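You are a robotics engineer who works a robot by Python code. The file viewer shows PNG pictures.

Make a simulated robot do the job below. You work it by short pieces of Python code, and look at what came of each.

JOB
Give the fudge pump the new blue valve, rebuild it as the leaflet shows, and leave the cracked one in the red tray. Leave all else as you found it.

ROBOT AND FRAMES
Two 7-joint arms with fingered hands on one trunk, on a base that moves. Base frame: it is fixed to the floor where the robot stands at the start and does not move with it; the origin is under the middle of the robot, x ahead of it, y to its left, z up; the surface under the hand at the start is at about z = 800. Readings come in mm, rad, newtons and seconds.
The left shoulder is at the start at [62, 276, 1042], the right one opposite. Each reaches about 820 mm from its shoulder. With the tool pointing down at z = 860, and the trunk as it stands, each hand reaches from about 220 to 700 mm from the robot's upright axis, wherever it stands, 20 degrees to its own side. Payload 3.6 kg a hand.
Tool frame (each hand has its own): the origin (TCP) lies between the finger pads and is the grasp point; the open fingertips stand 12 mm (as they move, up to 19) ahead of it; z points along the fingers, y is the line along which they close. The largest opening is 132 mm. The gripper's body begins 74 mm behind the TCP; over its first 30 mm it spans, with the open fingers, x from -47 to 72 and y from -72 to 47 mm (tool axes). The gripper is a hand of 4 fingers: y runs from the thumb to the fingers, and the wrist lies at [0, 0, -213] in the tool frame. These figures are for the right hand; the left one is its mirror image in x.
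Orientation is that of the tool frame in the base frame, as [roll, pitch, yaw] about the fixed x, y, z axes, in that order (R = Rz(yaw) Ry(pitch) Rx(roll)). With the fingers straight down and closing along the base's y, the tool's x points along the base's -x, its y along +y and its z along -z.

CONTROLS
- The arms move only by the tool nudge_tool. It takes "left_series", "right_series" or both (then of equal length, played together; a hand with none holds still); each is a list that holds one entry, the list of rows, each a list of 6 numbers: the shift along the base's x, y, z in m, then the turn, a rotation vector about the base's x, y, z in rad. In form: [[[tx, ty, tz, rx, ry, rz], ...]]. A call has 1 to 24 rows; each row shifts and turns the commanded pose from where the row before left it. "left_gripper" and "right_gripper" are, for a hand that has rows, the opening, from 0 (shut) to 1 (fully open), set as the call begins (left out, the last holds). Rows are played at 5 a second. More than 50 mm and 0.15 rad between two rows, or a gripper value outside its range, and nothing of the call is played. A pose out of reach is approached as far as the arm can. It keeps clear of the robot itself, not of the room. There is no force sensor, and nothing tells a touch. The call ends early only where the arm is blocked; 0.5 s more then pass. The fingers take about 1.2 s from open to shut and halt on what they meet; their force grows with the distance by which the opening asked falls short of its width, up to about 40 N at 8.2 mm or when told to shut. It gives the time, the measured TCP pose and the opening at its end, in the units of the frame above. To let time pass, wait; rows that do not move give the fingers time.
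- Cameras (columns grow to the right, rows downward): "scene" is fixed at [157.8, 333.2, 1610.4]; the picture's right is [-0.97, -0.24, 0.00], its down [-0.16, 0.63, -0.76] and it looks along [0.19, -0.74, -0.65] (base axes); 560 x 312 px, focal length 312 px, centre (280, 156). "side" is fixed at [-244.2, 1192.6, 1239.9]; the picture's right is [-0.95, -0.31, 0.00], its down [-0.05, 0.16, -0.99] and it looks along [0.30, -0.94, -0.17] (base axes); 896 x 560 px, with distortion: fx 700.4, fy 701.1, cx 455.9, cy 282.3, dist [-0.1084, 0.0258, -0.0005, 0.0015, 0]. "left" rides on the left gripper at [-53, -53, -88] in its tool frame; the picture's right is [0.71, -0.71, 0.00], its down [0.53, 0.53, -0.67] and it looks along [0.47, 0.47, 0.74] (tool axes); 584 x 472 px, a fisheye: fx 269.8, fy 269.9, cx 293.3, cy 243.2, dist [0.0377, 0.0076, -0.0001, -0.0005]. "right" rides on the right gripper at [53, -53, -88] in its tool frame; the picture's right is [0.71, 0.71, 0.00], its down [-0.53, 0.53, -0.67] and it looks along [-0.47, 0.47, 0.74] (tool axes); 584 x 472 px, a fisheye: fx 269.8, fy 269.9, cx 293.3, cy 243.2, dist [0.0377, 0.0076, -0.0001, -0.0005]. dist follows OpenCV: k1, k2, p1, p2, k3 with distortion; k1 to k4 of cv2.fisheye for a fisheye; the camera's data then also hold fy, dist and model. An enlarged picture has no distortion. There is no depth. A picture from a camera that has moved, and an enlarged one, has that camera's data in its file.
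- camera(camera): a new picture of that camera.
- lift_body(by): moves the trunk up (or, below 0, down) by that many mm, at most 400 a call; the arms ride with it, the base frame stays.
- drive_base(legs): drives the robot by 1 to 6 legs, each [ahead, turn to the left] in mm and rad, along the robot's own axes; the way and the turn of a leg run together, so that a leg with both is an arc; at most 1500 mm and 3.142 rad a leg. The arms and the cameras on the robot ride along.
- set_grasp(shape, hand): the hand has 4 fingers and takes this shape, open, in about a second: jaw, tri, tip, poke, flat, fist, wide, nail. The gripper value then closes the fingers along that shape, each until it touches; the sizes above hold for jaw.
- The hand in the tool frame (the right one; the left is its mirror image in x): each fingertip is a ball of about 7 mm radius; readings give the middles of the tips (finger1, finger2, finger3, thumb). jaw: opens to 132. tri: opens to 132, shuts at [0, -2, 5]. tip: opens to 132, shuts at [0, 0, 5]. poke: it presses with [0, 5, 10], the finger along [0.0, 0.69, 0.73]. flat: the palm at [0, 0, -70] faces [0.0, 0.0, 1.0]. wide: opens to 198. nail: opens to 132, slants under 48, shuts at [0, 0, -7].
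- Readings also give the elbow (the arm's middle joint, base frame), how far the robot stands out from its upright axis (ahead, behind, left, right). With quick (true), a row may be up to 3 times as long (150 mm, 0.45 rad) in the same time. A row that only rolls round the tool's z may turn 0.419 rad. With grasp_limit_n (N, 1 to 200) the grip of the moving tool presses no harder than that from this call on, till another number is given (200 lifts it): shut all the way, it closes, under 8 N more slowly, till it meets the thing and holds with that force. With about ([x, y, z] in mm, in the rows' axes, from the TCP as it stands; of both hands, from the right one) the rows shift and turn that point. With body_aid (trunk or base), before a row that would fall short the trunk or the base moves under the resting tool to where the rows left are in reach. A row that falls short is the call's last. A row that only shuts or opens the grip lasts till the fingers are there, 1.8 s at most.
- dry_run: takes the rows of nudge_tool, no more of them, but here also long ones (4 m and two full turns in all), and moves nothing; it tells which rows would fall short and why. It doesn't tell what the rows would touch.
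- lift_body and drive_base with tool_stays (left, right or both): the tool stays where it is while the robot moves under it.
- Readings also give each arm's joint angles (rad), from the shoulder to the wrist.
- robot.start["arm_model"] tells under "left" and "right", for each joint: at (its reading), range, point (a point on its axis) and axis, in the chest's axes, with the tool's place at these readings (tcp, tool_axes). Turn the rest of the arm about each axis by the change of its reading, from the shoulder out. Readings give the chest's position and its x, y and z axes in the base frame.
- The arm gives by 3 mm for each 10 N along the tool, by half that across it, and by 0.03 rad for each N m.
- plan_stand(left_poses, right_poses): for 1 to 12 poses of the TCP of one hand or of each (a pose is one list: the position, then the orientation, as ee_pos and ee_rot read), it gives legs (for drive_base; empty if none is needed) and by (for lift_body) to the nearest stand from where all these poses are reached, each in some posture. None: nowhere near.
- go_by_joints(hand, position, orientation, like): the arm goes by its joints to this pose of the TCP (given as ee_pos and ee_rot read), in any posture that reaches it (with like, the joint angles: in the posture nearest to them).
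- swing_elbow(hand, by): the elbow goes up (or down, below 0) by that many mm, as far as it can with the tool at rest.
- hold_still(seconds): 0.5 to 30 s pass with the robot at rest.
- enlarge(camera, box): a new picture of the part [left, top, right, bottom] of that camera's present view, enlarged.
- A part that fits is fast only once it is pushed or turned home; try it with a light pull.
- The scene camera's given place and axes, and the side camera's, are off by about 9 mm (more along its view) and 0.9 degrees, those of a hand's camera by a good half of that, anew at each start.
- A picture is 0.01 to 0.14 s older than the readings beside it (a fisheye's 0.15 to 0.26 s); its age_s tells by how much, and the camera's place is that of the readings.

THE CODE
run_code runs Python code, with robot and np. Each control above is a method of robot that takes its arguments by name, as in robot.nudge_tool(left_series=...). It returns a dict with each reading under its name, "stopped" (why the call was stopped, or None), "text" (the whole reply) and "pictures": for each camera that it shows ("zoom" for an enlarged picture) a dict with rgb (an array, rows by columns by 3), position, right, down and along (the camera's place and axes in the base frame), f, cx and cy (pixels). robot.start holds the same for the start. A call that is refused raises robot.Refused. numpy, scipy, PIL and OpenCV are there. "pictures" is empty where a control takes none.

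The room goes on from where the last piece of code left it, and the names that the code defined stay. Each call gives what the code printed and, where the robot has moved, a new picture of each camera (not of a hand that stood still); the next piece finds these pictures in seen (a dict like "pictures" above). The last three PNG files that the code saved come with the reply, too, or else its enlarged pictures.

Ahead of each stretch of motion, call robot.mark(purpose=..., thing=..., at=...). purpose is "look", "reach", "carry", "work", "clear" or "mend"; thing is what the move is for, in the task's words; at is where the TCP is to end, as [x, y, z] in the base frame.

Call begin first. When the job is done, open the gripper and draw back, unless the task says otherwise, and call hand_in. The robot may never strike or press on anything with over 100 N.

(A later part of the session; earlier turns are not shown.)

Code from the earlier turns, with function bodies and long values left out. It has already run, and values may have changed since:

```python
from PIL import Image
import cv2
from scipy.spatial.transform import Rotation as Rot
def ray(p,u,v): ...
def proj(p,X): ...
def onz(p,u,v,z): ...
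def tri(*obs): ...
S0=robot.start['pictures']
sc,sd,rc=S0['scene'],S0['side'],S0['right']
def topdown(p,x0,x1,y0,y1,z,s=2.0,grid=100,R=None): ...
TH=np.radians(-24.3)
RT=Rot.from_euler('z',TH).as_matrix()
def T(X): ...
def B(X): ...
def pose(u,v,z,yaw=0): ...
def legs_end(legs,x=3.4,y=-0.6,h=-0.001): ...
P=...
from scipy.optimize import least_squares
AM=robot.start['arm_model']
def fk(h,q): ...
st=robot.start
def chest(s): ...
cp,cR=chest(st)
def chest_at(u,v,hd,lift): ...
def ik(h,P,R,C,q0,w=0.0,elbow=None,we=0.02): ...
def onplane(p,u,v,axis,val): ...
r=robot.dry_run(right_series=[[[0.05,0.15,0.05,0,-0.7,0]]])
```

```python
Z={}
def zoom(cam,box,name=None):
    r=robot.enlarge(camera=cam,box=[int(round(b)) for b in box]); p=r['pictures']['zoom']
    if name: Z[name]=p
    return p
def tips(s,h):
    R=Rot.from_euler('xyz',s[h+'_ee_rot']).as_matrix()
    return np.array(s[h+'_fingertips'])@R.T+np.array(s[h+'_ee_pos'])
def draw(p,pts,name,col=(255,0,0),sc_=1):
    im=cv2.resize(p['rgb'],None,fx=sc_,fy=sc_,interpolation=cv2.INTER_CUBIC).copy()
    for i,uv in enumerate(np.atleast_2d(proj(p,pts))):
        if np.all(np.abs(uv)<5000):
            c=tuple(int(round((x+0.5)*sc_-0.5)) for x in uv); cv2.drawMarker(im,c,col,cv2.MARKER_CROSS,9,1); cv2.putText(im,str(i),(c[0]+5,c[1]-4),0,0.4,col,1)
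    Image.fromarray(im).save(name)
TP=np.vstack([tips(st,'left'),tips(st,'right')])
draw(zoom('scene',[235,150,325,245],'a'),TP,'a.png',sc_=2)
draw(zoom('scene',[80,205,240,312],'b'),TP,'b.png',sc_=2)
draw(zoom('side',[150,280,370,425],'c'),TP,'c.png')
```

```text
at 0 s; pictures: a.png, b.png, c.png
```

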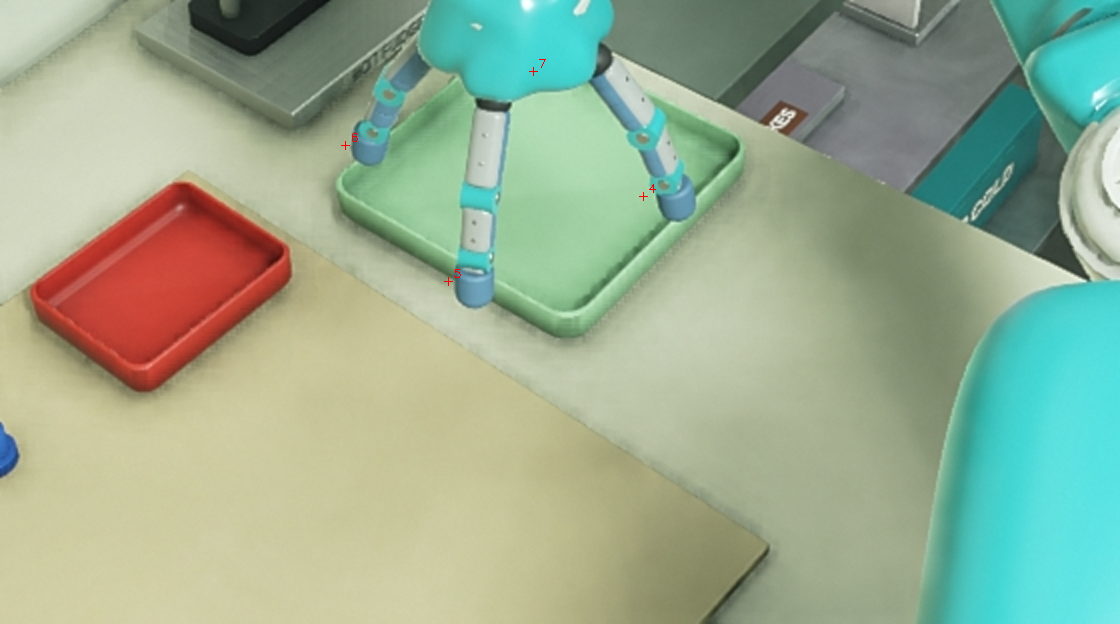

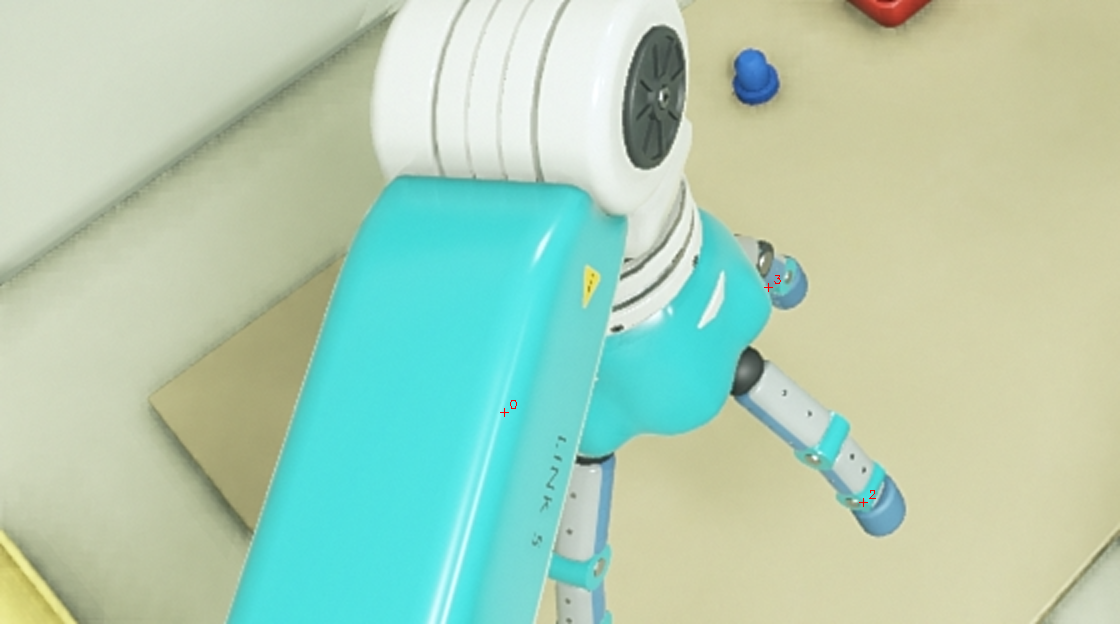

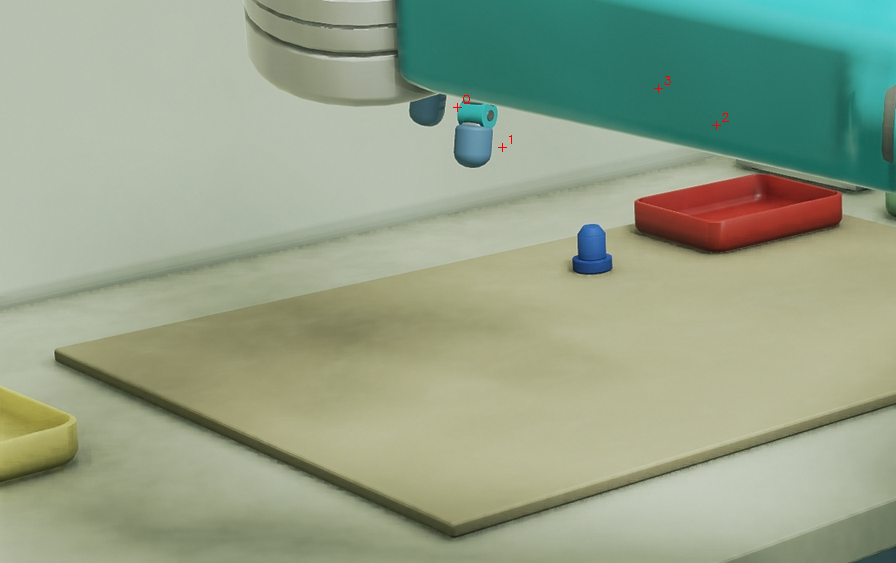

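```python
CAL={k:np.zeros(6) for k in ('scene','side','left','right')}
def corr(p,cam,c=None):
    c=CAL[cam] if c is None else c
    M=np.stack([p['right'],p['down'],p['along']],1)
    U,_,Vt=np.linalg.svd(M); M=U@Vt
    M2=M@Rot.from_rotvec(c[:3]).as_matrix()
    q=dict(p); q['position']=np.array(p['position'])+M@c[3:]; q['right'],q['down'],q['along']=M2.T
    return q
zv=zoom('right',[190,260,290,340],'rv')
zm=zoom('right',[420,60,500,140],'rm')
zl=zoom('left',[190,180,270,260],'lm')
h2=lambda x,y:((x+.5)/2-.5,(y+.5)/2-.5)
OBS=[('scene',Z['a'],'t4',h2(678,203)),('scene',Z['a'],'t5',h2(475,289)),('scene',Z['a'],'t6',h2(369,148)),
('scene',Z['a'],'mNR',h2(769,546)),('scene',Z['b'],'t2',h2(882,513)),('scene',Z['b'],'t3',h2(788,290)),
('scene',Z['b'],'vt',h2(749,58)),('scene',Z['b'],'mFL',h2(150,399)),
('side',Z['c'],'t0',(428,110)),('side',Z['c'],'t1',(473,150)),('side',Z['c'],'vt',(592,225)),('side',Z['c'],'mFL',(55,349)),('side',Z['c'],'mNL',(455,527)),
('right',Z['rv'],'vt',(277,388)),('right',S0['right'],'mNR',(465,94)),('left',S0['left'],'mNL',(228,219))]
KNOWN={f't{i}':TP[i] for i in range(8)}
def bundle(OBS,KNOWN,init,zfix={},verbose=True,sig=0.0015):
    cams=list(CAL); names=[n for n in init]
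    def f(x):
        r=[]; cs={c:x[6*i:6*i+6] for i,c in enumerate(cams)}
        pts=dict(KNOWN); pts.update({n:x[24+3*i:27+3*i] for i,n in enumerate(names)})
        for o in OBS:
            cam,p,n,uv=o[:4]; s=o[4] if len(o)>4 else sig
            r+=list((proj(corr(p,cam,cs[cam]),pts[n])-uv)/p['f']/s)
        for c in cams:
            k=1 if c in('scene','side') else 0.55
            r+=list(cs[c][:3]/(0.01*k))+list(cs[c][3:]/(np.array([5,5,9])*k))
        for n,z in zfix.items(): r.append((pts[n][2]-z)/2)
        return np.array(r)
    x0=np.concatenate([CAL[c] for c in cams]+[init[n] for n in names])
    s=least_squares(f,x0,x_scale='jac')
    if verbose:
        for i,o in enumerate(OBS): print(o[0],o[2],s.fun[2*i:2*i+2].round(1),end='; ')
        print()
    return {c:s.x[6*i:6*i+6] for i,c in enumerate(cams)},{n:s.x[24+3*i:27+3*i] for i,n in enumerate(names)}
cal,pts=bundle(OBS,KNOWN,dict(mNR=[207,-258,800],mFL=[790,30,800],mNL=[430,200,800],vt=[595,-205,830]),dict(mNR=800,mFL=800,mNL=800))
CAL.update(cal); print(cal); print({n:T(v) for n,v in pts.items()})
scc,sdc=corr(sc,'scene'),corr(sd,'side')
def vedge(a,b):
    (o1,d1),(o2,d2)=a,b
    t=np.linalg.solve(np.stack([d1[:2],-d2[:2]],1),(o2-o1)[:2]); return T(o1+t[0]*d1)
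print('fridge edge',vedge(ray(scc,503,0),ray(sdc,701,17)),vedge(ray(scc,425,195),ray(sdc,673,516)))
print('leaf TL',[T(x) if i==0 else x for i,x in enumerate(tri((scc,341,34),(sdc,523,215.5)))])
print('shelf corner',[T(x) if i==0 else x for i,x in enumerate(tri((scc,414,58),(sdc,651,275.5)))])
for n,uv in dict(fr_bl=(673,516),fr_kick1=(689,535),fr_kick2=(780,560)).items(): print(n,[T(onz(sdc,*uv,z)) for z in (0,60,100)])
for n,uv in dict(fr_a=(470,243),fr_b=(517,267)).items(): print(n,[T(onz(scc,*uv,z)) for z in (0,60,100)])
z=zoom('scene',[450,215,560,300])
```

```text
scene t4 [-1.9 -0.4]; scene t5 [ 0.2 -0.8]; scene t6 [1.  0.1]; scene mNR [0.1 0.9]; scene t2 [ 0.4 -0.4]; scene t3 [0.  0.9]; scene vt [ 0.2 -0.2]; scene mFL [-0.1 -0.1]; side t0 [ 0.2 -0.6]; side t1 [ 0.  -0.7]; side vt [-0.3  0.2]; side mFL [0.1 0.5]; side mNL [0.1 0.6]; right vt [0. 0.]; right mNR [-0.2 -0.1]; left mNL [-0.  -0.1]; 
{'scene': array([ 0.002, -0.013, -0.004, -1.484,  0.143,  8.107]), 'side': array([ 0.   ,  0.009, -0.005,  2.391, -1.258, -1.787]), 'left': array([ 0.001, -0.   ,  0.   , -0.043, -1.046, -0.35 ]), 'right': array([ 0.001, -0.002, -0.004, -3.145, -2.769,  3.375])}
{'mNR': array([ 304.437, -143.998,  802.946]), 'mFL': array([709.534, 350.405, 800.581]), 'mNL': array([305.324, 354.032, 801.519]), 'vt': array([627.205,  51.327, 830.738])}
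fridge edge [  157.697 -1070.01   1308.673] [  136.997 -1040.547   332.652]
leaf TL [array([  784.261, -1061.19 ,  1057.634]), array([4.653, 4.653])]
shelf corner [array([  565.412, -1657.633,   794.006]), array([3.246, 3.246])]
fr_bl [array([  225.177, -1250.006,     0.   ]), array([  179.682, -1141.939,    60.   ]), array([  149.352, -1069.894,   100.   ])]
fr_kick1 [array([  124.045, -1160.053,     0.   ]), array([   83.438, -1056.333,    60.   ]), array([  56.366, -987.186,  100.   ])]
fr_kick2 [array([ -172.346, -1198.02 ,     0.   ]), array([ -198.628, -1092.465,    60.   ]), array([ -216.15 , -1022.095,   100.   ])]
fr_a [array([ -176.235, -1189.765,     0.   ]), array([ -169.211, -1131.654,    60.   ]), array([ -164.529, -1092.912,   100.   ])]
fr_b [array([ -421.947, -1187.339,     0.   ]), array([ -405.739, -1129.318,    60.   ]), array([ -394.933, -1090.637,   100.   ])]
at 0 s; pictures: 029_zoom.png, 030_zoom.png, 031_zoom.png
```

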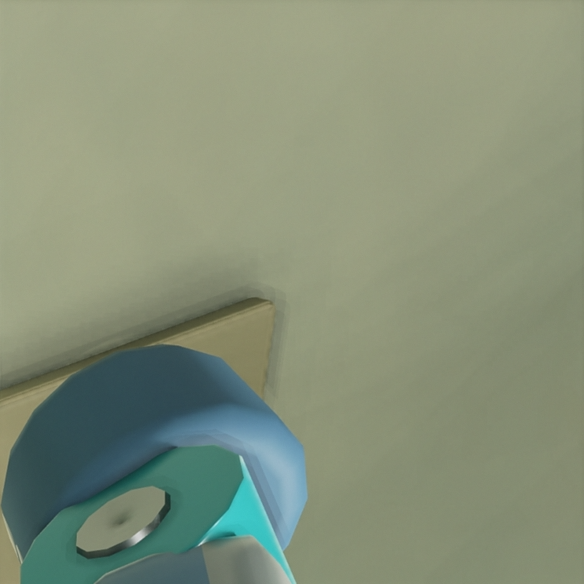

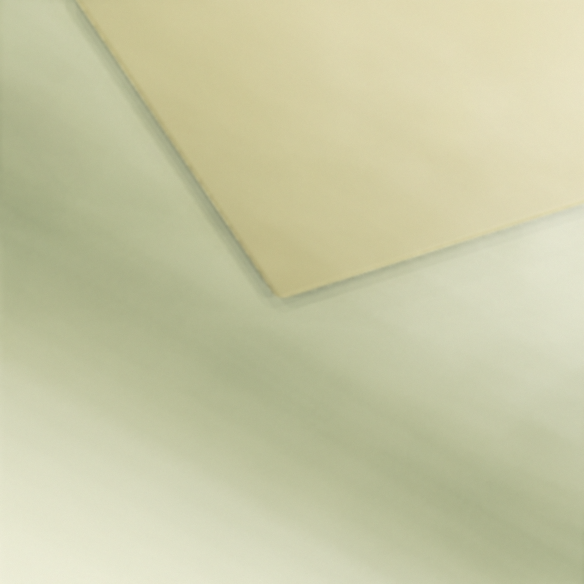

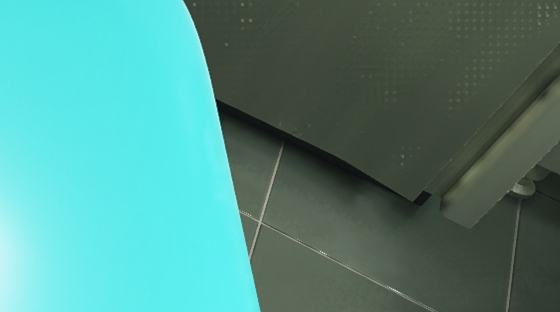

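```python
zs=corr(zoom('side',[500,150,660,300]),'side'); zc=corr(zoom('scene',[330,15,400,95]),'scene')
for n,a,b in [('pink short bottom',(310,290),(238,92)),('yellow top r',(626,265),(455,47)),('yellow bot',(520,503),(358,233)),('yellow bot r',(579,495),(393,213)),('green top',(677,254),(481,13)),('green bot',(607,484),(410,196)),
   ('leaf TL',(236,244),(186,76)),('yellow top l',(529,264),(385,48)),('shelf',(716,472),(475,170))]:
    X,e=tri((zs,*a),(zc,*b)); print(n,T(X),e)
print('leaf BL',[T(onz(zc,262,296,z)) for z in (780,790,800)])
print('pink long bottom',[onplane(zc,282,195,0,u) for u in (560,600,640,680)])
print('pink top',[onplane(zs,261,86,0,u) for u in (600,650,700,750,800)],[onplane(zs,365,86,0,u) for u in (600,650,700,750)])
print('leaf TR',onplane(zs,464,226,0,784))
Image.fromarray(topdown(scc,100,1000,-1300,200,797,1.5,R=RT)).save('td.png')
```

```text
pink short bottom [  755.346 -1154.986  1014.074] [6.015 6.015]
yellow top r [  580.007 -1465.08   1030.644] [3.037 3.037]
yellow bot [  604.973 -1314.619   796.688] [3.375 3.375]
yellow bot r [  594.85  -1417.038   793.797] [3.713 3.713]
green top [  606.838 -1631.162  1032.539] [4.164 4.164]
green bot [  596.419 -1480.152   798.155] [4.502 4.502]
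leaf TL [  775.73  -1050.874  1061.356] [1.383 1.383]
yellow top l [  655.911 -1400.246  1030.718] [2.946 2.946]
shelf [  555.885 -1647.234   795.817] [3.631 3.631]
leaf BL [array([  635.927, -1088.359,   780.   ]), array([  628.36 , -1070.746,   790.   ]), array([  620.794, -1053.134,   800.   ])]
pink long bottom [array([ 560.   , -916.98 , 1008.141]), array([  600.   , -1010.478,   964.599]), array([  640.   , -1103.976,   921.057]), array([  680.   , -1197.475,   877.515])]
pink top [array([ 600.   , -839.792, 1214.563]), array([ 650.   , -909.153, 1213.541]), array([ 700.   , -978.514, 1212.52 ]), array([  750.   , -1047.874,  1211.499]), array([  800.   , -1117.235,  1210.478])] [array([ 600.   , -997.99 , 1213.718]), array([  650.   , -1073.361,  1212.665]), array([  700.   , -1148.731,  1211.611]), array([  750.   , -1224.102,  1210.558])]
leaf TR [  784.    -1476.136  1058.565]
at 0 s; pictures: td.png
```

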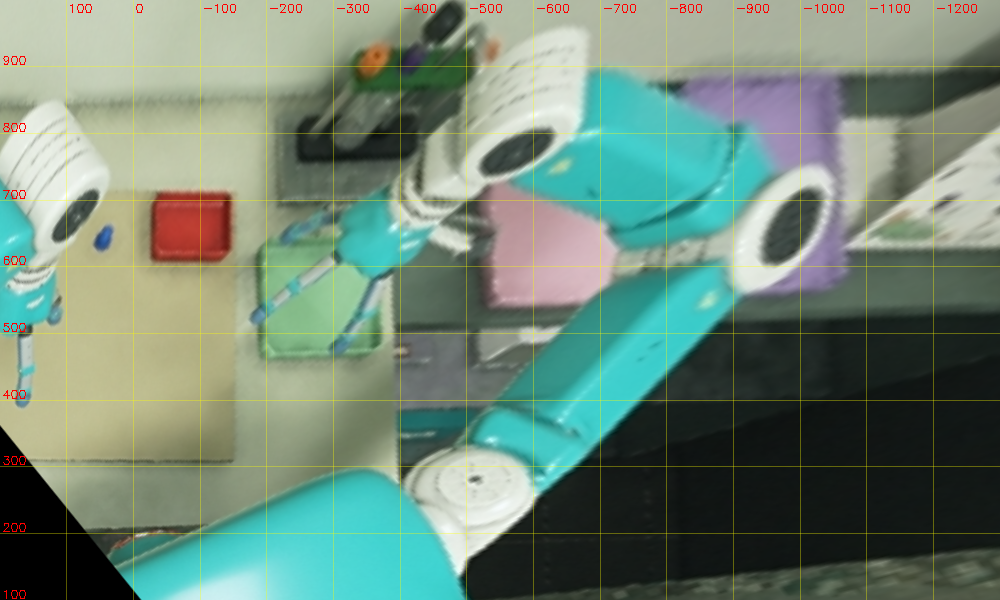

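```python
def lookR(h,a,dhint):
    """tool rotation so that hand camera looks along a with picture-down near dhint"""
    a=np.array(a,float); a/=np.linalg.norm(a); d=np.array(dhint,float); d-=a*(d@a); d/=np.linalg.norm(d); r=np.cross(d,a)
    sx=1 if h=='right' else -1
    at=np.array([-0.4728*sx,0.4728,0.7436]); dt=np.array([-0.5258*sx,0.5258,-0.6686]); rt=np.cross(dt,at)
    M=np.stack([r,d,a],1)@np.stack([rt,dt,at],1).T
    return Rot.from_matrix(M).as_matrix()
def camoff(h): return np.array([53. if h=='right' else -53.,-53,-88])
def body_pts(h,q,C):
    cp_,cR_=C; p,R,pts=fk(h,q); pts=pts@cR_.T+cp_; p=cp_+cR_@p; R=cR_@R
    out=[]
    for a,b,r in ((pts[1],pts[3],68),(pts[3],pts[5],60),(pts[5],p-80*R[:,2],55)):
        for t in np.linspace(0,1,6): out.append((*(a+t*(b-a)),r))
    for t in ([73,0,5],[-73,0,5],[0,73,5],[0,-73,5]): out.append((*(p+R@t),12))
    out.append((*(p+R@camoff(h)),25))
    return np.array(out)
BOX=dict(fridge=([-480,-1900,0],[155,-1065,2000]),handle=([-250,-1070,880],[-190,-1010,1320]),table=([200,-390,770],[850,650,825]),
 shelf=([515,-1660,0],[850,-390,820]),wall=([848,-3000,0],[900,3000,3000]),leaf=([560,-1660,790],[850,-1040,1230]),
 top=([590,-700,1505],[850,1500,1540]),brk=([700,-640,1395],[850,-590,1520]),pump=([695,-390,800],[850,-205,990]))
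def clear(P,skip=()):
    res={}
    for n,(lo,hi) in BOX.items():
        if n in skip: continue
        d=np.linalg.norm(np.maximum(0,np.maximum(np.array(lo)-P[:,:3],P[:,:3]-np.array(hi))),axis=1)-P[:,3]
        res[n]=d.min()
    return res
def merge(L): return {k:round(min(l[k] for l in L)) for k in L[0]}
def ikbest(h,P,R,C,elbow,n=25,we=0.3,seed=0):
    rng=np.random.default_rng(seed); lo,hi=np.array(AM[h]['range']).T; out=[]
    for i in range(n):
        q0=lo+(hi-lo)*rng.uniform(.15,.85,7)
        q,e,pts=ik(h,P,R,C,q0,elbow=elbow,we=we)
        q,e,pts=ik(h,P,R,C,q,elbow=elbow,we=0.01)
        if e<1.5 and not any(np.abs(q-o[0]).max()<0.3 for o in out): out.append((q,e,pts))
    out.sort(key=lambda o:np.linalg.norm(o[2][3]-elbow))
    return out
LIFT=160
CF=chest_at(233,-590,0,LIFT)
# R2: leaflet view
cam=np.array([370,-1250,1120.]); R2=lookR('right',np.array([700,-1265,928])-cam,[0,0.8,-1]); P2=cam-R2@camoff('right')
print('P2',P2,R2[:,2])
for q,e,pts in ikbest('right',P2,R2,CF,np.array([330,-950,900.]))[:4]: print(q,pts[3],pts[5],merge([clear(body_pts('right',q,CF))]))
# R1: tuck
for P1,a in (([233+450,-590-90,1130.],[0.55,0.55,-0.67]),([233+430,-590-110,1050.],[0.4,0.5,-0.75])):
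    P1=np.array(P1); R1=lookR('right',a,[0,0,-1]); print('P1',P1,R1[:,2])
    for q,e,pts in ikbest('right',P1,R1,CF,np.array([400,-900,900.]))[:3]: print(q,pts[3],pts[5])
```

```text
P2 [  470.861 -1256.67   1063.923] [ 0.871 -0.489  0.055]
[ 0.304  0.092  1.72   2.258  1.156 -1.342  2.147] [ 335.749 -925.286  880.222] [  285.496 -1152.611  1052.242] {'fridge': 70, 'handle': 417, 'table': 469, 'shelf': 121, 'wall': 325, 'leaf': 37, 'top': 414, 'brk': 460, 'pump': 573}
[ 0.304  0.092  1.72   2.258 -1.986  1.342 -0.994] [ 335.756 -925.237  880.215] [  285.509 -1152.594  1052.191] {'fridge': 71, 'handle': 417, 'table': 469, 'shelf': 121, 'wall': 325, 'leaf': 37, 'top': 414, 'brk': 460, 'pump': 573}
[-0.763  0.452  0.868  2.238  0.633 -0.171 -2.982] [   40.398 -1005.584  1006.489] [  285.562 -1152.547  1052.222] {'fridge': -59, 'handle': 162, 'table': 535, 'shelf': 165, 'wall': 325, 'leaf': 37, 'top': 422, 'brk': 473, 'pump': 613}
[-0.864  0.548  0.804  2.233  2.842  0.141  1.158] [   26.419 -1023.964  1041.421] [  285.512 -1152.618  1052.165] {'fridge': -60, 'handle': 148, 'table': 535, 'shelf': 165, 'wall': 325, 'leaf': 37, 'top': 422, 'brk': 473, 'pump': 614}
P1 [ 683. -680. 1130.] [0.707 0.707 0.021]
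[ 0.351  0.149 -0.135  2.426  0.674 -1.043  2.206] [ 381.657 -905.573  890.071] [ 532.484 -830.492 1125.467]
[ 0.351  0.149 -0.135  2.426 -2.468  1.043 -0.936] [ 381.611 -905.585  890.057] [ 532.496 -830.502 1125.414]
[ 0.637  0.916 -0.623  2.443  0.14  -0.647 -2.982] [  443.606 -1088.417  1028.725] [ 532.455 -830.45  1125.417]
P1 [ 663. -700. 1050.] [ 0.619  0.774 -0.131]
[ 0.182  0.133 -0.039  2.378  0.93  -1.15   1.912] [ 328.103 -908.942  876.446] [ 531.16  -864.794 1077.98 ]
[ 0.181  0.133 -0.039  2.377 -2.212  1.151 -1.229] [ 328.053 -908.952  876.438] [ 531.155 -864.8   1077.925]
[ 0.563  1.105 -0.754  2.4    0.169 -0.411 -2.982] [  409.86  -1126.884  1058.617] [ 531.114 -864.748 1077.919]
at 0 s; pictures: none, as the robot has not moved
```

```python
from scipy.optimize import minimize
def drive_samples(v1=-360,r=230):
    S=[(3,1,h) for h in np.linspace(24,-90,7)]+[(3,v,-90) for v in np.linspace(0,v1,4)]
    S+=[(3+r-r*np.cos(a),v1-r*np.sin(a),-90+np.degrees(a)) for a in np.linspace(0,np.pi/2,8)]
    return S
DS=[chest_at(u,v,h,LIFT) for u,v,h in drive_samples()]
A_T={'right':np.array([-0.4728,0.4728,0.7436]),'left':np.array([0.4728,0.4728,0.7436])}
def campose(h,q,C):
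    p,R,_=fk(h,q); p=C[0]+C[1]@p; R=C[1]@R
    return p+R@camoff(h),R@A_T[h],p,R
q0=np.array(st['right_joint angles']); lo,hi=np.array(AM['right']['range']).T
def viewcost(q,target,camgoal,wpos=0.02):
    c,a,p,R=campose('right',q,CF); d=target-c; d/=np.linalg.norm(d)
    ang=np.arccos(np.clip(d@a,-1,1))
    cl=clear(body_pts('right',q,CF))
    return [ang*12,*(wpos*(c-camgoal)),*[max(0,80-x)*0.08 for x in cl.values()]]
res=[]
rng=np.random.default_rng(1)
for i in range(10):
    qi=np.clip(np.array([0.3,0.2,1.3,2.1,0,0,0])+rng.normal(0,1,7)*[.3,.2,.4,.2,1.5,1.2,1.8],lo+.2,hi-.2)
    s=least_squares(lambda q:np.r_[viewcost(q,np.array([700,-1265,928.]),np.array([350,-1230,1130.])),0.25*(q-q0)],qi,bounds=(lo+.15,hi-.15),max_nfev=40)
    c,a,p,R=campose('right',s.x,CF)
    res.append((s.cost,s.x)); print(round(s.cost,2),s.x,'cam',c.round(),'z',R[:,2],merge([clear(body_pts('right',s.x,CF))]))
```

```text
24.43 [0.785 0.237 1.252 2.259 2.331 1.675 0.264] cam [  389. -1233.  1125.] z [-0.024 -0.752 -0.658] {'fridge': 166, 'handle': 426, 'table': 499, 'shelf': 77, 'wall': 289, 'leaf': 24, 'top': 405, 'brk': 446, 'pump': 520}
5.16 [ 0.196 -0.065  1.695  2.164  1.493 -1.061  1.846] cam [  338. -1235.  1078.] z [ 0.82  -0.513  0.254] {'fridge': 56, 'handle': 407, 'table': 423, 'shelf': 151, 'wall': 345, 'leaf': 57, 'top': 416, 'brk': 462, 'pump': 562}
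4.31 [ 0.129 -0.176  1.607  2.258 -1.749  0.867 -1.046] cam [  326. -1225.  1062.] z [ 0.747 -0.629  0.213] {'fridge': 62, 'handle': 407, 'table': 390, 'shelf': 141, 'wall': 350, 'leaf': 62, 'top': 416, 'brk': 463, 'pump': 549}
5.07 [ 0.119 -0.15   1.605  2.141 -1.52   0.885 -1.353] cam [  328. -1228.  1052.] z [ 0.77  -0.562  0.303] {'fridge': 60, 'handle': 405, 'table': 398, 'shelf': 137, 'wall': 349, 'leaf': 61, 'top': 417, 'brk': 463, 'pump': 557}
3.47 [ 0.24  -0.033  1.693  2.359 -2.198  1.162 -0.447] cam [  324. -1254.  1075.] z [ 0.718 -0.695 -0.033] {'fridge': 64, 'handle': 412, 'table': 432, 'shelf': 140, 'wall': 351, 'leaf': 63, 'top': 415, 'brk': 461, 'pump': 560}
3.75 [ 0.128  0.361  1.519  2.333  0.581 -1.853 -2.365] cam [  311. -1271.  1056.] z [ 0.582 -0.555 -0.595] {'fridge': 75, 'handle': 406, 'table': 522, 'shelf': 170, 'wall': 361, 'leaf': 73, 'top': 416, 'brk': 463, 'pump': 602}
4.11 [ 0.204 -0.134  1.679  2.299  1.275 -0.979  2.164] cam [  330. -1227.  1078.] z [ 0.753 -0.635  0.171] {'fridge': 62, 'handle': 409, 'table': 402, 'shelf': 151, 'wall': 348, 'leaf': 60, 'top': 415, 'brk': 462, 'pump': 544}
5.22 [ 0.088  0.357  1.6    1.976 -1.533  1.519 -1.651] cam [  391. -1234.  1160.] z [ 0.998 -0.013  0.061] {'fridge': 55, 'handle': 392, 'table': 522, 'shelf': 189, 'wall': 344, 'leaf': 56, 'top': 417, 'brk': 464, 'pump': 602}
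5.47 [-0.503 -0.237  0.799  2.356 -1.063 -0.043 -1.63 ] cam [  315. -1161.  1028.] z [ 0.595 -0.77   0.232] {'fridge': 68, 'handle': 297, 'table': 370, 'shelf': 125, 'wall': 356, 'leaf': 68, 'top': 422, 'brk': 471, 'pump': 607}
5.95 [ 0.182  0.28   1.68   1.854  1.685 -1.657  0.877] cam [  381. -1200.  1102.] z [0.984 0.082 0.158] {'fridge': 56, 'handle': 414, 'table': 511, 'shelf': 152, 'wall': 341, 'leaf': 53, 'top': 416, 'brk': 462, 'pump': 600}
at 0 s; pictures: none, as the robot has not moved
```

```python
def rod(a,t):
    K=np.array([[0,-a[2],a[1]],[a[2],0,-a[0]],[-a[1],a[0],0]]); return np.eye(3)+np.sin(t)*K+(1-np.cos(t))*K@K
AX={h:np.array(AM[h]['axis'])/np.linalg.norm(AM[h]['axis'],axis=1)[:,None] for h in AM}
PT={h:np.array(AM[h]['point']) for h in AM}
def fk(h,q):
    m=AM[h]; R=np.eye(3); t=np.zeros(3); pts=np.zeros((7,3))
    for i in range(7):
        p=PT[h][i]; pts[i]=R@p+t; Ri=rod(AX[h][i],q[i]-m['at'][i]); t=R@(p-Ri@p)+t; R=R@Ri
    return R@np.array(m['tcp'])+t, R@np.array(m['tool_axes']).T, pts
BOX['leaf']=([600,-1660,790],[850,-1045,1070]); BOX['pink']=([640,-1500,790],[850,-1045,1225]); BOX['yel']=([570,-1660,790],[850,-1290,1040])
BL=np.array([b[0] for b in BOX.values()],float); BH=np.array([b[1] for b in BOX.values()],float)
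def clr(P): return (np.linalg.norm(np.maximum(0,np.maximum(BL[:,None]-P[None,:,:3],P[None,:,:3]-BH[:,None])),axis=2)-P[None,:,3]).min(1)
I3=(np.zeros(3),np.eye(3))
def place(P,C): return np.c_[P[:,:3]@C[1].T+C[0],P[:,3]]
PUMP=np.array([770,-303,900.])
def cost(x):
    q1,q2,q3=x[:7],x[7:14],x[14:]; r=[]
    P1=body_pts('right',q1,I3)
    r+=list(np.maximum(0,85-np.min([clr(place(P1,C)) for C in DS[7:]],0))*0.1)
    for a,b in ((q1,q2),(q2,q3)):
        r+=list(np.maximum(0,70-np.min([clr(body_pts('right',a+t*(b-a),CF)) for t in np.linspace(0,1,7)],0))*0.1)
        p=[fk('right',a+t*(b-a))[0] for t in (0,.5,1)]; r.append(max(0,np.linalg.norm(p[1]-(p[0]+p[2])/2)-160)*0.05)
    for q,tg,cg,w in ((q2,np.array([700,-1265,928.]),np.array([350,-1230,1120.]),0.02),(q3,PUMP,np.array([590,-530,990.]),0.02)):
        c,a,p,R=campose('right',q,CF); d=tg-c; d/=np.linalg.norm(d); r+=list(10*(d-a))+list(w*(c-cg))
    r+=list(0.4*(q1-q0))+list(0.4*(q2-q1))+list(0.4*(q3-q2))
    # keep the tucked hand off the chest and the left arm
    p=P1[-5:]; r.append(max(0,250-(p[:,0]).min())*0.03); r.append(max(0,p[:,1].max()-20)*0.03)
    return np.array(r)
import time
sols=[]
for xi in (np.r_[[0.35,0.15,-0.135,2.3,-2.0,1.6,0.9],[0.128,0.361,1.519,2.3,-2.5,1.8,0.777],[0.35,0.15,-0.135,2.1,-2.0,1.4,0.9]],
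           np.r_[[0.5,0.15,-0.2,2.2,-1.2,1.7,2.0],[0.2,0.3,1.6,2.2,-1.8,1.7,0.5],[0.6,0.3,-0.1,2.0,-1.0,1.6,2.0]]):
    t0=time.time()
    s=least_squares(cost,xi,bounds=(np.tile(lo+.15,3),np.tile(hi-.15,3)),max_nfev=25); sols.append(s.x)
    print('cost',s.cost,time.time()-t0)
    for q in s.x.reshape(3,7):
        c,a,p,R=campose('right',q,CF); print(q,'cam',c.round(),'a',a,'z',R[:,2],'clr',clr(body_pts('right',q,CF)).min().round())
    q1,q2,q3=s.x.reshape(3,7); P1=body_pts('right',q1,I3)
    print(list(BOX)); print(np.min([clr(place(P1,C)) for C in DS],0).round())
    for a,b in ((q1,q2),(q2,q3)): print(np.min([clr(body_pts('right',a+t*(b-a),CF)) for t in np.linspace(0,1,21)],0).round())
```

```text
cost 58.78423790001831 7.371205806732178
[-0.03  -0.026 -0.059  2.222 -1.265  1.503  1.283] cam [ 505. -713.  959.] a [-0.096  0.478  0.873] z [-0.137  0.936  0.324] clr 93.0
[-0.09  -0.056  1.465  2.361 -1.626  1.85   2.363] cam [  340. -1033.   950.] a [ 0.953 -0.29   0.088] z [ 0.89   0.244 -0.385] clr 37.0
[ 0.365  0.048 -0.429  2.187 -2.407  1.634  2.195] cam [ 543. -681.  942.] a [0.385 0.923 0.009] z [ 0.153  0.749 -0.645] clr 56.0
['fridge', 'handle', 'table', 'shelf', 'wall', 'leaf', 'top', 'brk', 'pump', 'pink', 'yel']
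[ 78. 143.   9.  93. 266. 146. 385. 313. 270. 164. 358.]
[ 37. 355. 290.  67. 218.  22. 385. 313. 270.  58. 173.]
[ 37. 355. 196.  48. 124.   3. 371. 302. 164.  23. 173.]
cost 112.9442602332026 7.590113401412964
[ 0.279  0.074 -0.259  2.023 -0.529  1.759  1.767] cam [ 457. -733. 1021.] a [-0.236  0.146  0.961] z [-0.78   0.329  0.533] clr 72.0
[-0.106  0.144  1.51   2.322 -1.991  1.779  1.14 ] cam [  310. -1201.   961.] a [0.983 0.182 0.017] z [ 0.795 -0.155 -0.586] clr 21.0
[-0.062  0.252  0.17   2.214 -1.354  1.7    2.278] cam [ 443. -850.  938.] a [0.505 0.826 0.249] z [-0.069  0.987 -0.148] clr 59.0
['fridge', 'handle', 'table', 'shelf', 'wall', 'leaf', 'top', 'brk', 'pump', 'pink', 'yel']
[ 99. 163. -12.  72. 196. 161. 340. 310. 261. 183. 378.]
[ 21. 334. 356.  72. 193.   5. 340. 298. 345.  37. 119.]
[ 21. 334. 364.  55. 213. -11. 419. 404. 364.  29. 118.]
at 0 s; pictures: none, as the robot has not moved
```

```python
def show(r):
    for h in ('left','right'):
        print(h,'TCP(T)',T(r[h+'_ee_pos']).round(1),'rot',r[h+'_ee_rot'],'open',r[h+'_opening'],'q',r[h+'_joint angles'],'elbow',T(r[h+'_elbow']).round())
    x,y,hd=r['robot x, y, heading']; print('robot',T([x,y,0])[:2].round(1),round(np.degrees(hd-TH),1),'chest z',r['chest position'][2],'t',r['time'],'stopped',r['stopped'])
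robot.mark(purpose='reach',thing='fudge pump',at=[448,59,1129])
r=robot.lift_body(by=160); show(r)
robot.mark(purpose='look',thing='leaflet',at=list(map(float,B([62,-878,1129]))))
r=robot.drive_base(legs=[[0,-1.994],[430,0]]); show(r); last=r
```

```text
left TCP(T) [ 383.9  238.7 1128.3] rot [-3.14, -0.004, 3.139] open 132.1 q [1.7, 0.586, -1.066, 1.501, -1.395, 1.822, -0.265] elbow [ 183.  437. 1268.]
right TCP(T) [ 458.7 -152.2 1107.9] rot [3.142, -0.002, 3.141] open 132.0 q [1.183, 1.422, -0.679, 2.133, -1.26, 1.848, 2.615] elbow [ 404. -423. 1235.]
robot [3.3 0.9] 24.2 chest z 1179.7 t 2.7 stopped None
left TCP(T) [ 174.7 -872.6 1127.8] rot [-3.139, -0.005, 1.224] open 132.1 q [1.703, 0.583, -1.066, 1.494, -1.396, 1.824, -0.265] elbow [ 426. -747. 1269.]
right TCP(T) [-219.3 -809.6 1109.2] rot [-3.14, -0.004, 1.226] open 132.0 q [1.18, 1.424, -0.677, 2.129, -1.26, 1.848, 2.608] elbow [-454. -665. 1238.]
robot [  82.1 -423.9] -85.7 chest z 1180.4 t 10.7 stopped None
at 11 s; pictures: scene, right, left, side
```

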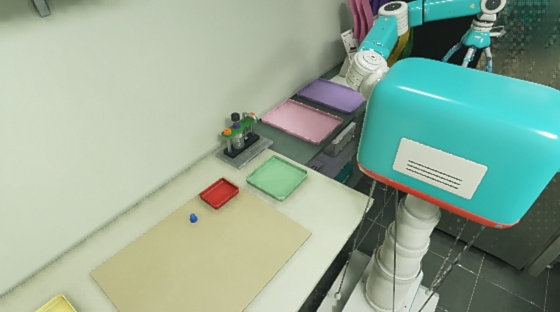

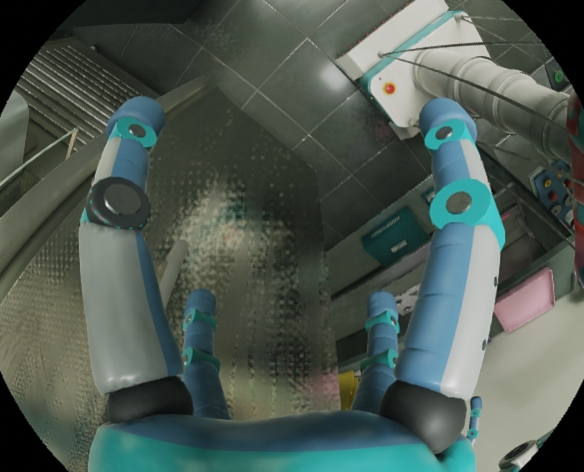

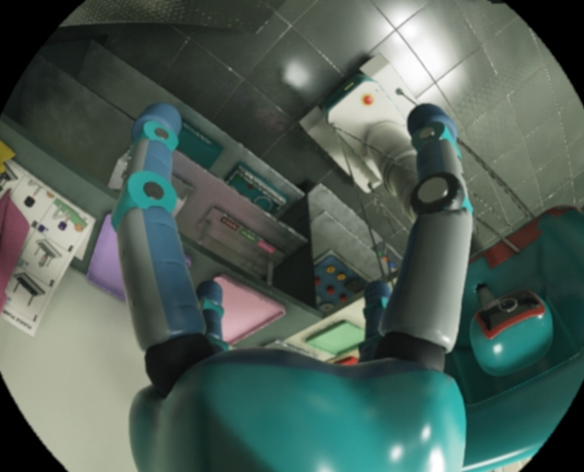

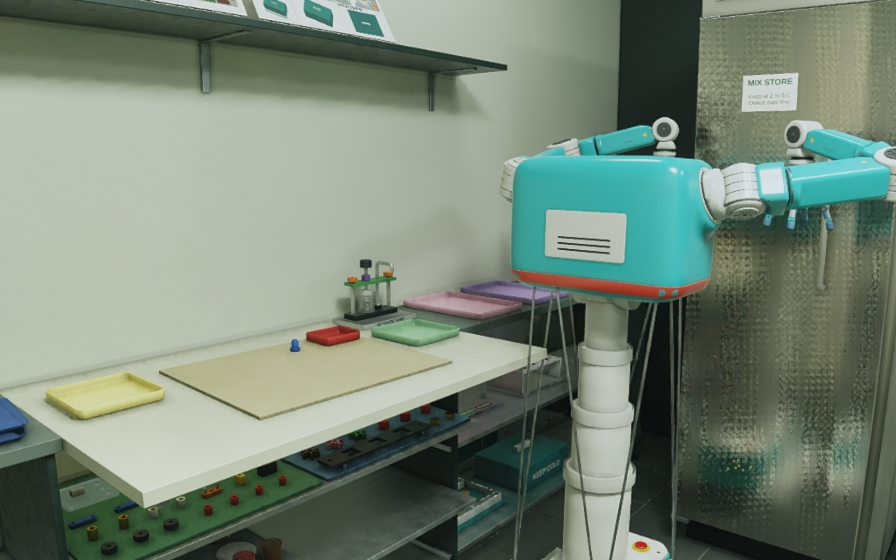

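```python
S1=dict(seen)
zoom('side',[320,250,420,335],'pump_side0'); zoom('scene',[212,108,280,170],'pump_scene0'); zoom('left',[0,140,130,350],'leaf0')
print(last['stands out'])
```

```text
[532.0, 260.0, 388.0, 617.0]
at 11 s; pictures: 037_zoom.png, 038_zoom.png, 039_zoom.png
```

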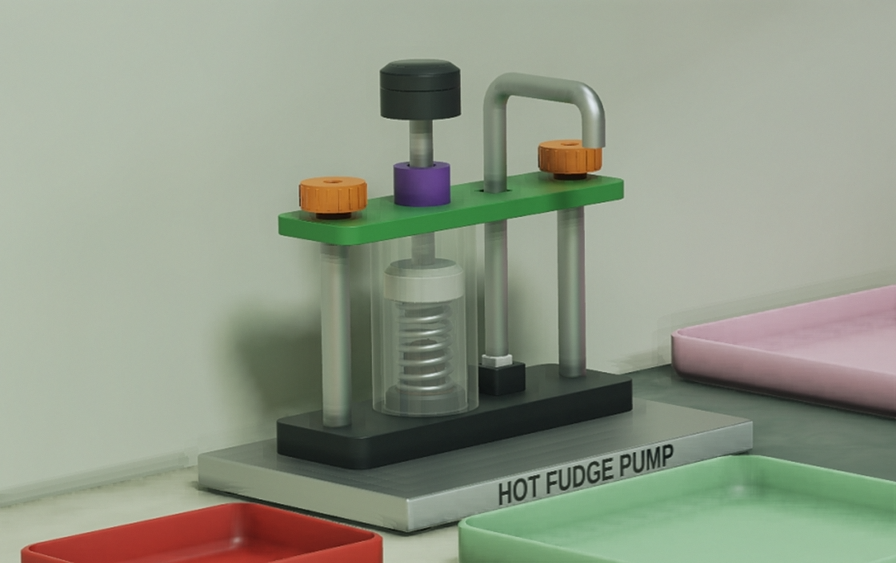

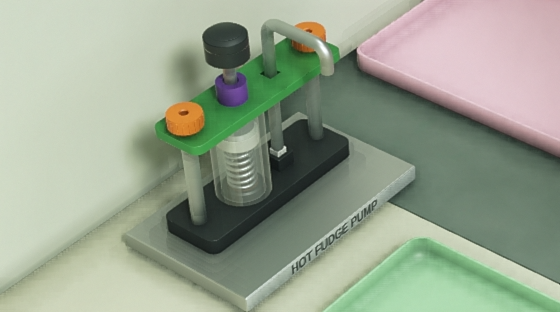

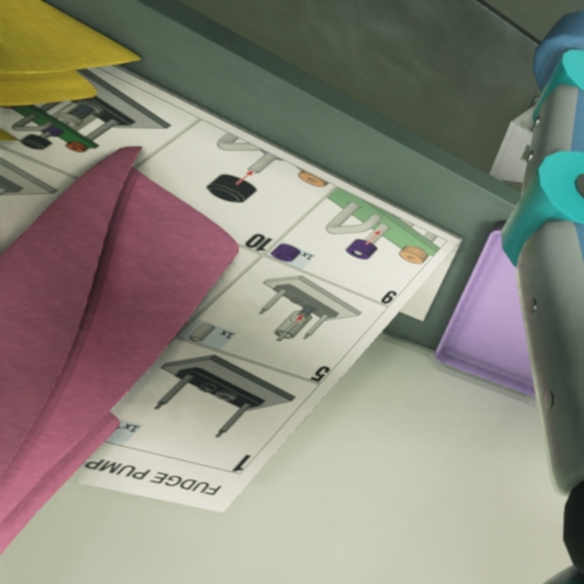

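```python
Image.fromarray(topdown(corr(S1['left'],'left'),-400,900,-1400,0,0,1.6,R=RT)).save('tdl.png')
Image.fromarray(topdown(corr(S1['right'],'right'),-400,900,-1400,0,100,1.6,R=RT)).save('tdr.png')
Image.fromarray(topdown(corr(S1['left'],'left'),-400,900,-1400,0,797,1.6,R=RT)).save('tdl8.png')
```

```text
at 11 s; pictures: tdl.png, tdr.png, tdl8.png
```

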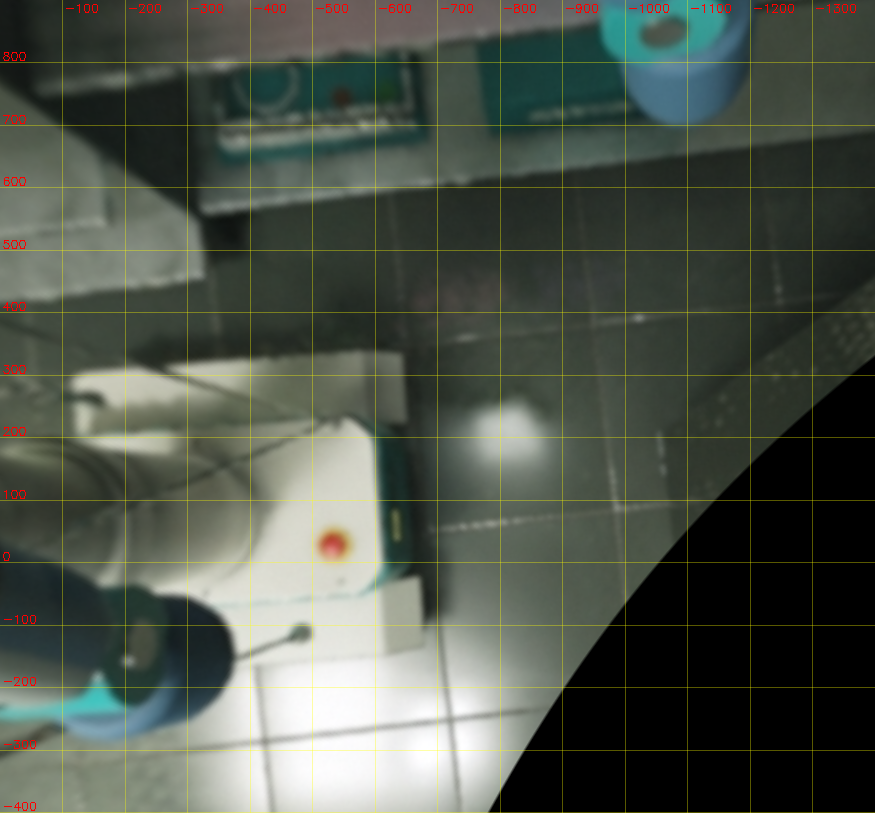

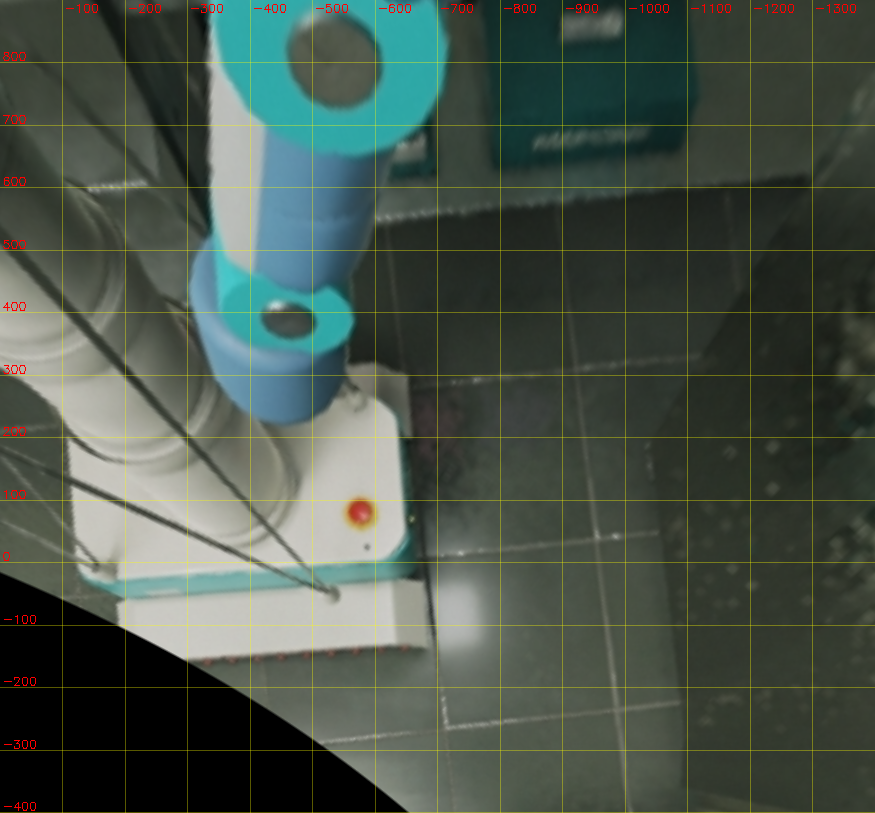

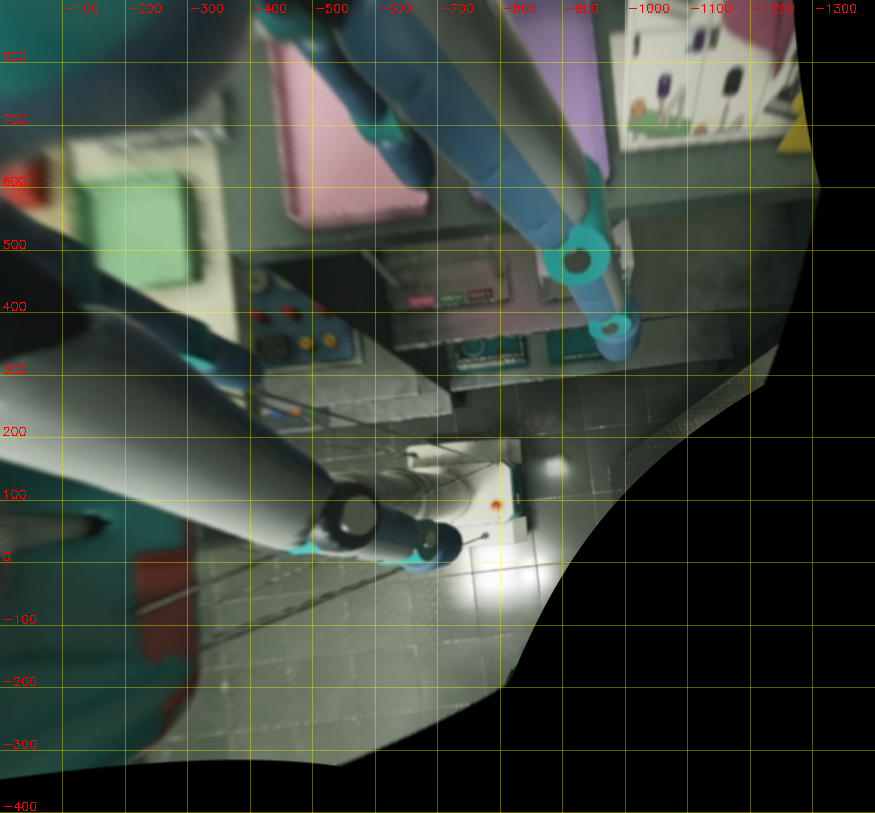

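```python
TP1=np.vstack([tips(last,'left'),tips(last,'right')])
draw(corr(zoom('side',[740,150,896,250],'a1'),'side'),TP1,'a.png')
draw(corr(zoom('scene',[420,10,540,95],'b1'),'scene'),TP1,'b.png',sc_=2)
print(last['text'])
```

```text
time: 10.7
left_ee_pos: [-199.9, -867.2, 1127.8]
left_ee_rot: [-3.139, -0.005, 1.224]
left_opening: 132.1
left_shape: jaw
left_fingertips: [[-73.1, 0.2, 5.1], [-0.6, 72.7, 4.9], [73.0, -0.3, 4.5], [0.0, -73.2, 4.7]]
left_joint angles: [1.703, 0.583, -1.066, 1.494, -1.396, 1.824, -0.265]
left_elbow: [80.6, -856.2, 1268.9]
right_ee_pos: [-533.0, -647.6, 1109.2]
right_ee_rot: [-3.14, -0.004, 1.226]
right_opening: 132.0
right_shape: jaw
right_fingertips: [[71.8, 0.0, 4.2], [-0.1, 71.9, 5.0], [-72.4, -0.1, 4.9], [0.4, -73.1, 4.6]]
right_joint angles: [1.18, 1.424, -0.677, 2.129, -1.26, 1.848, 2.608]
right_elbow: [-687.5, -419.0, 1238.2]
trunk travel left (down, up): [-457.0, 219.0]
robot x, y, heading: [-99.6, -420.1, -1.919]
stands out: [532.0, 260.0, 388.0, 617.0]
chest position: [-103.0, -429.2, 1180.4]
chest axes: [[-0.3402, -0.9401, -0.0213], [0.9403, -0.3402, -0.0018], [-0.0055, -0.0206, 0.9998]]
at 11 s; pictures: a.png, b.png
```

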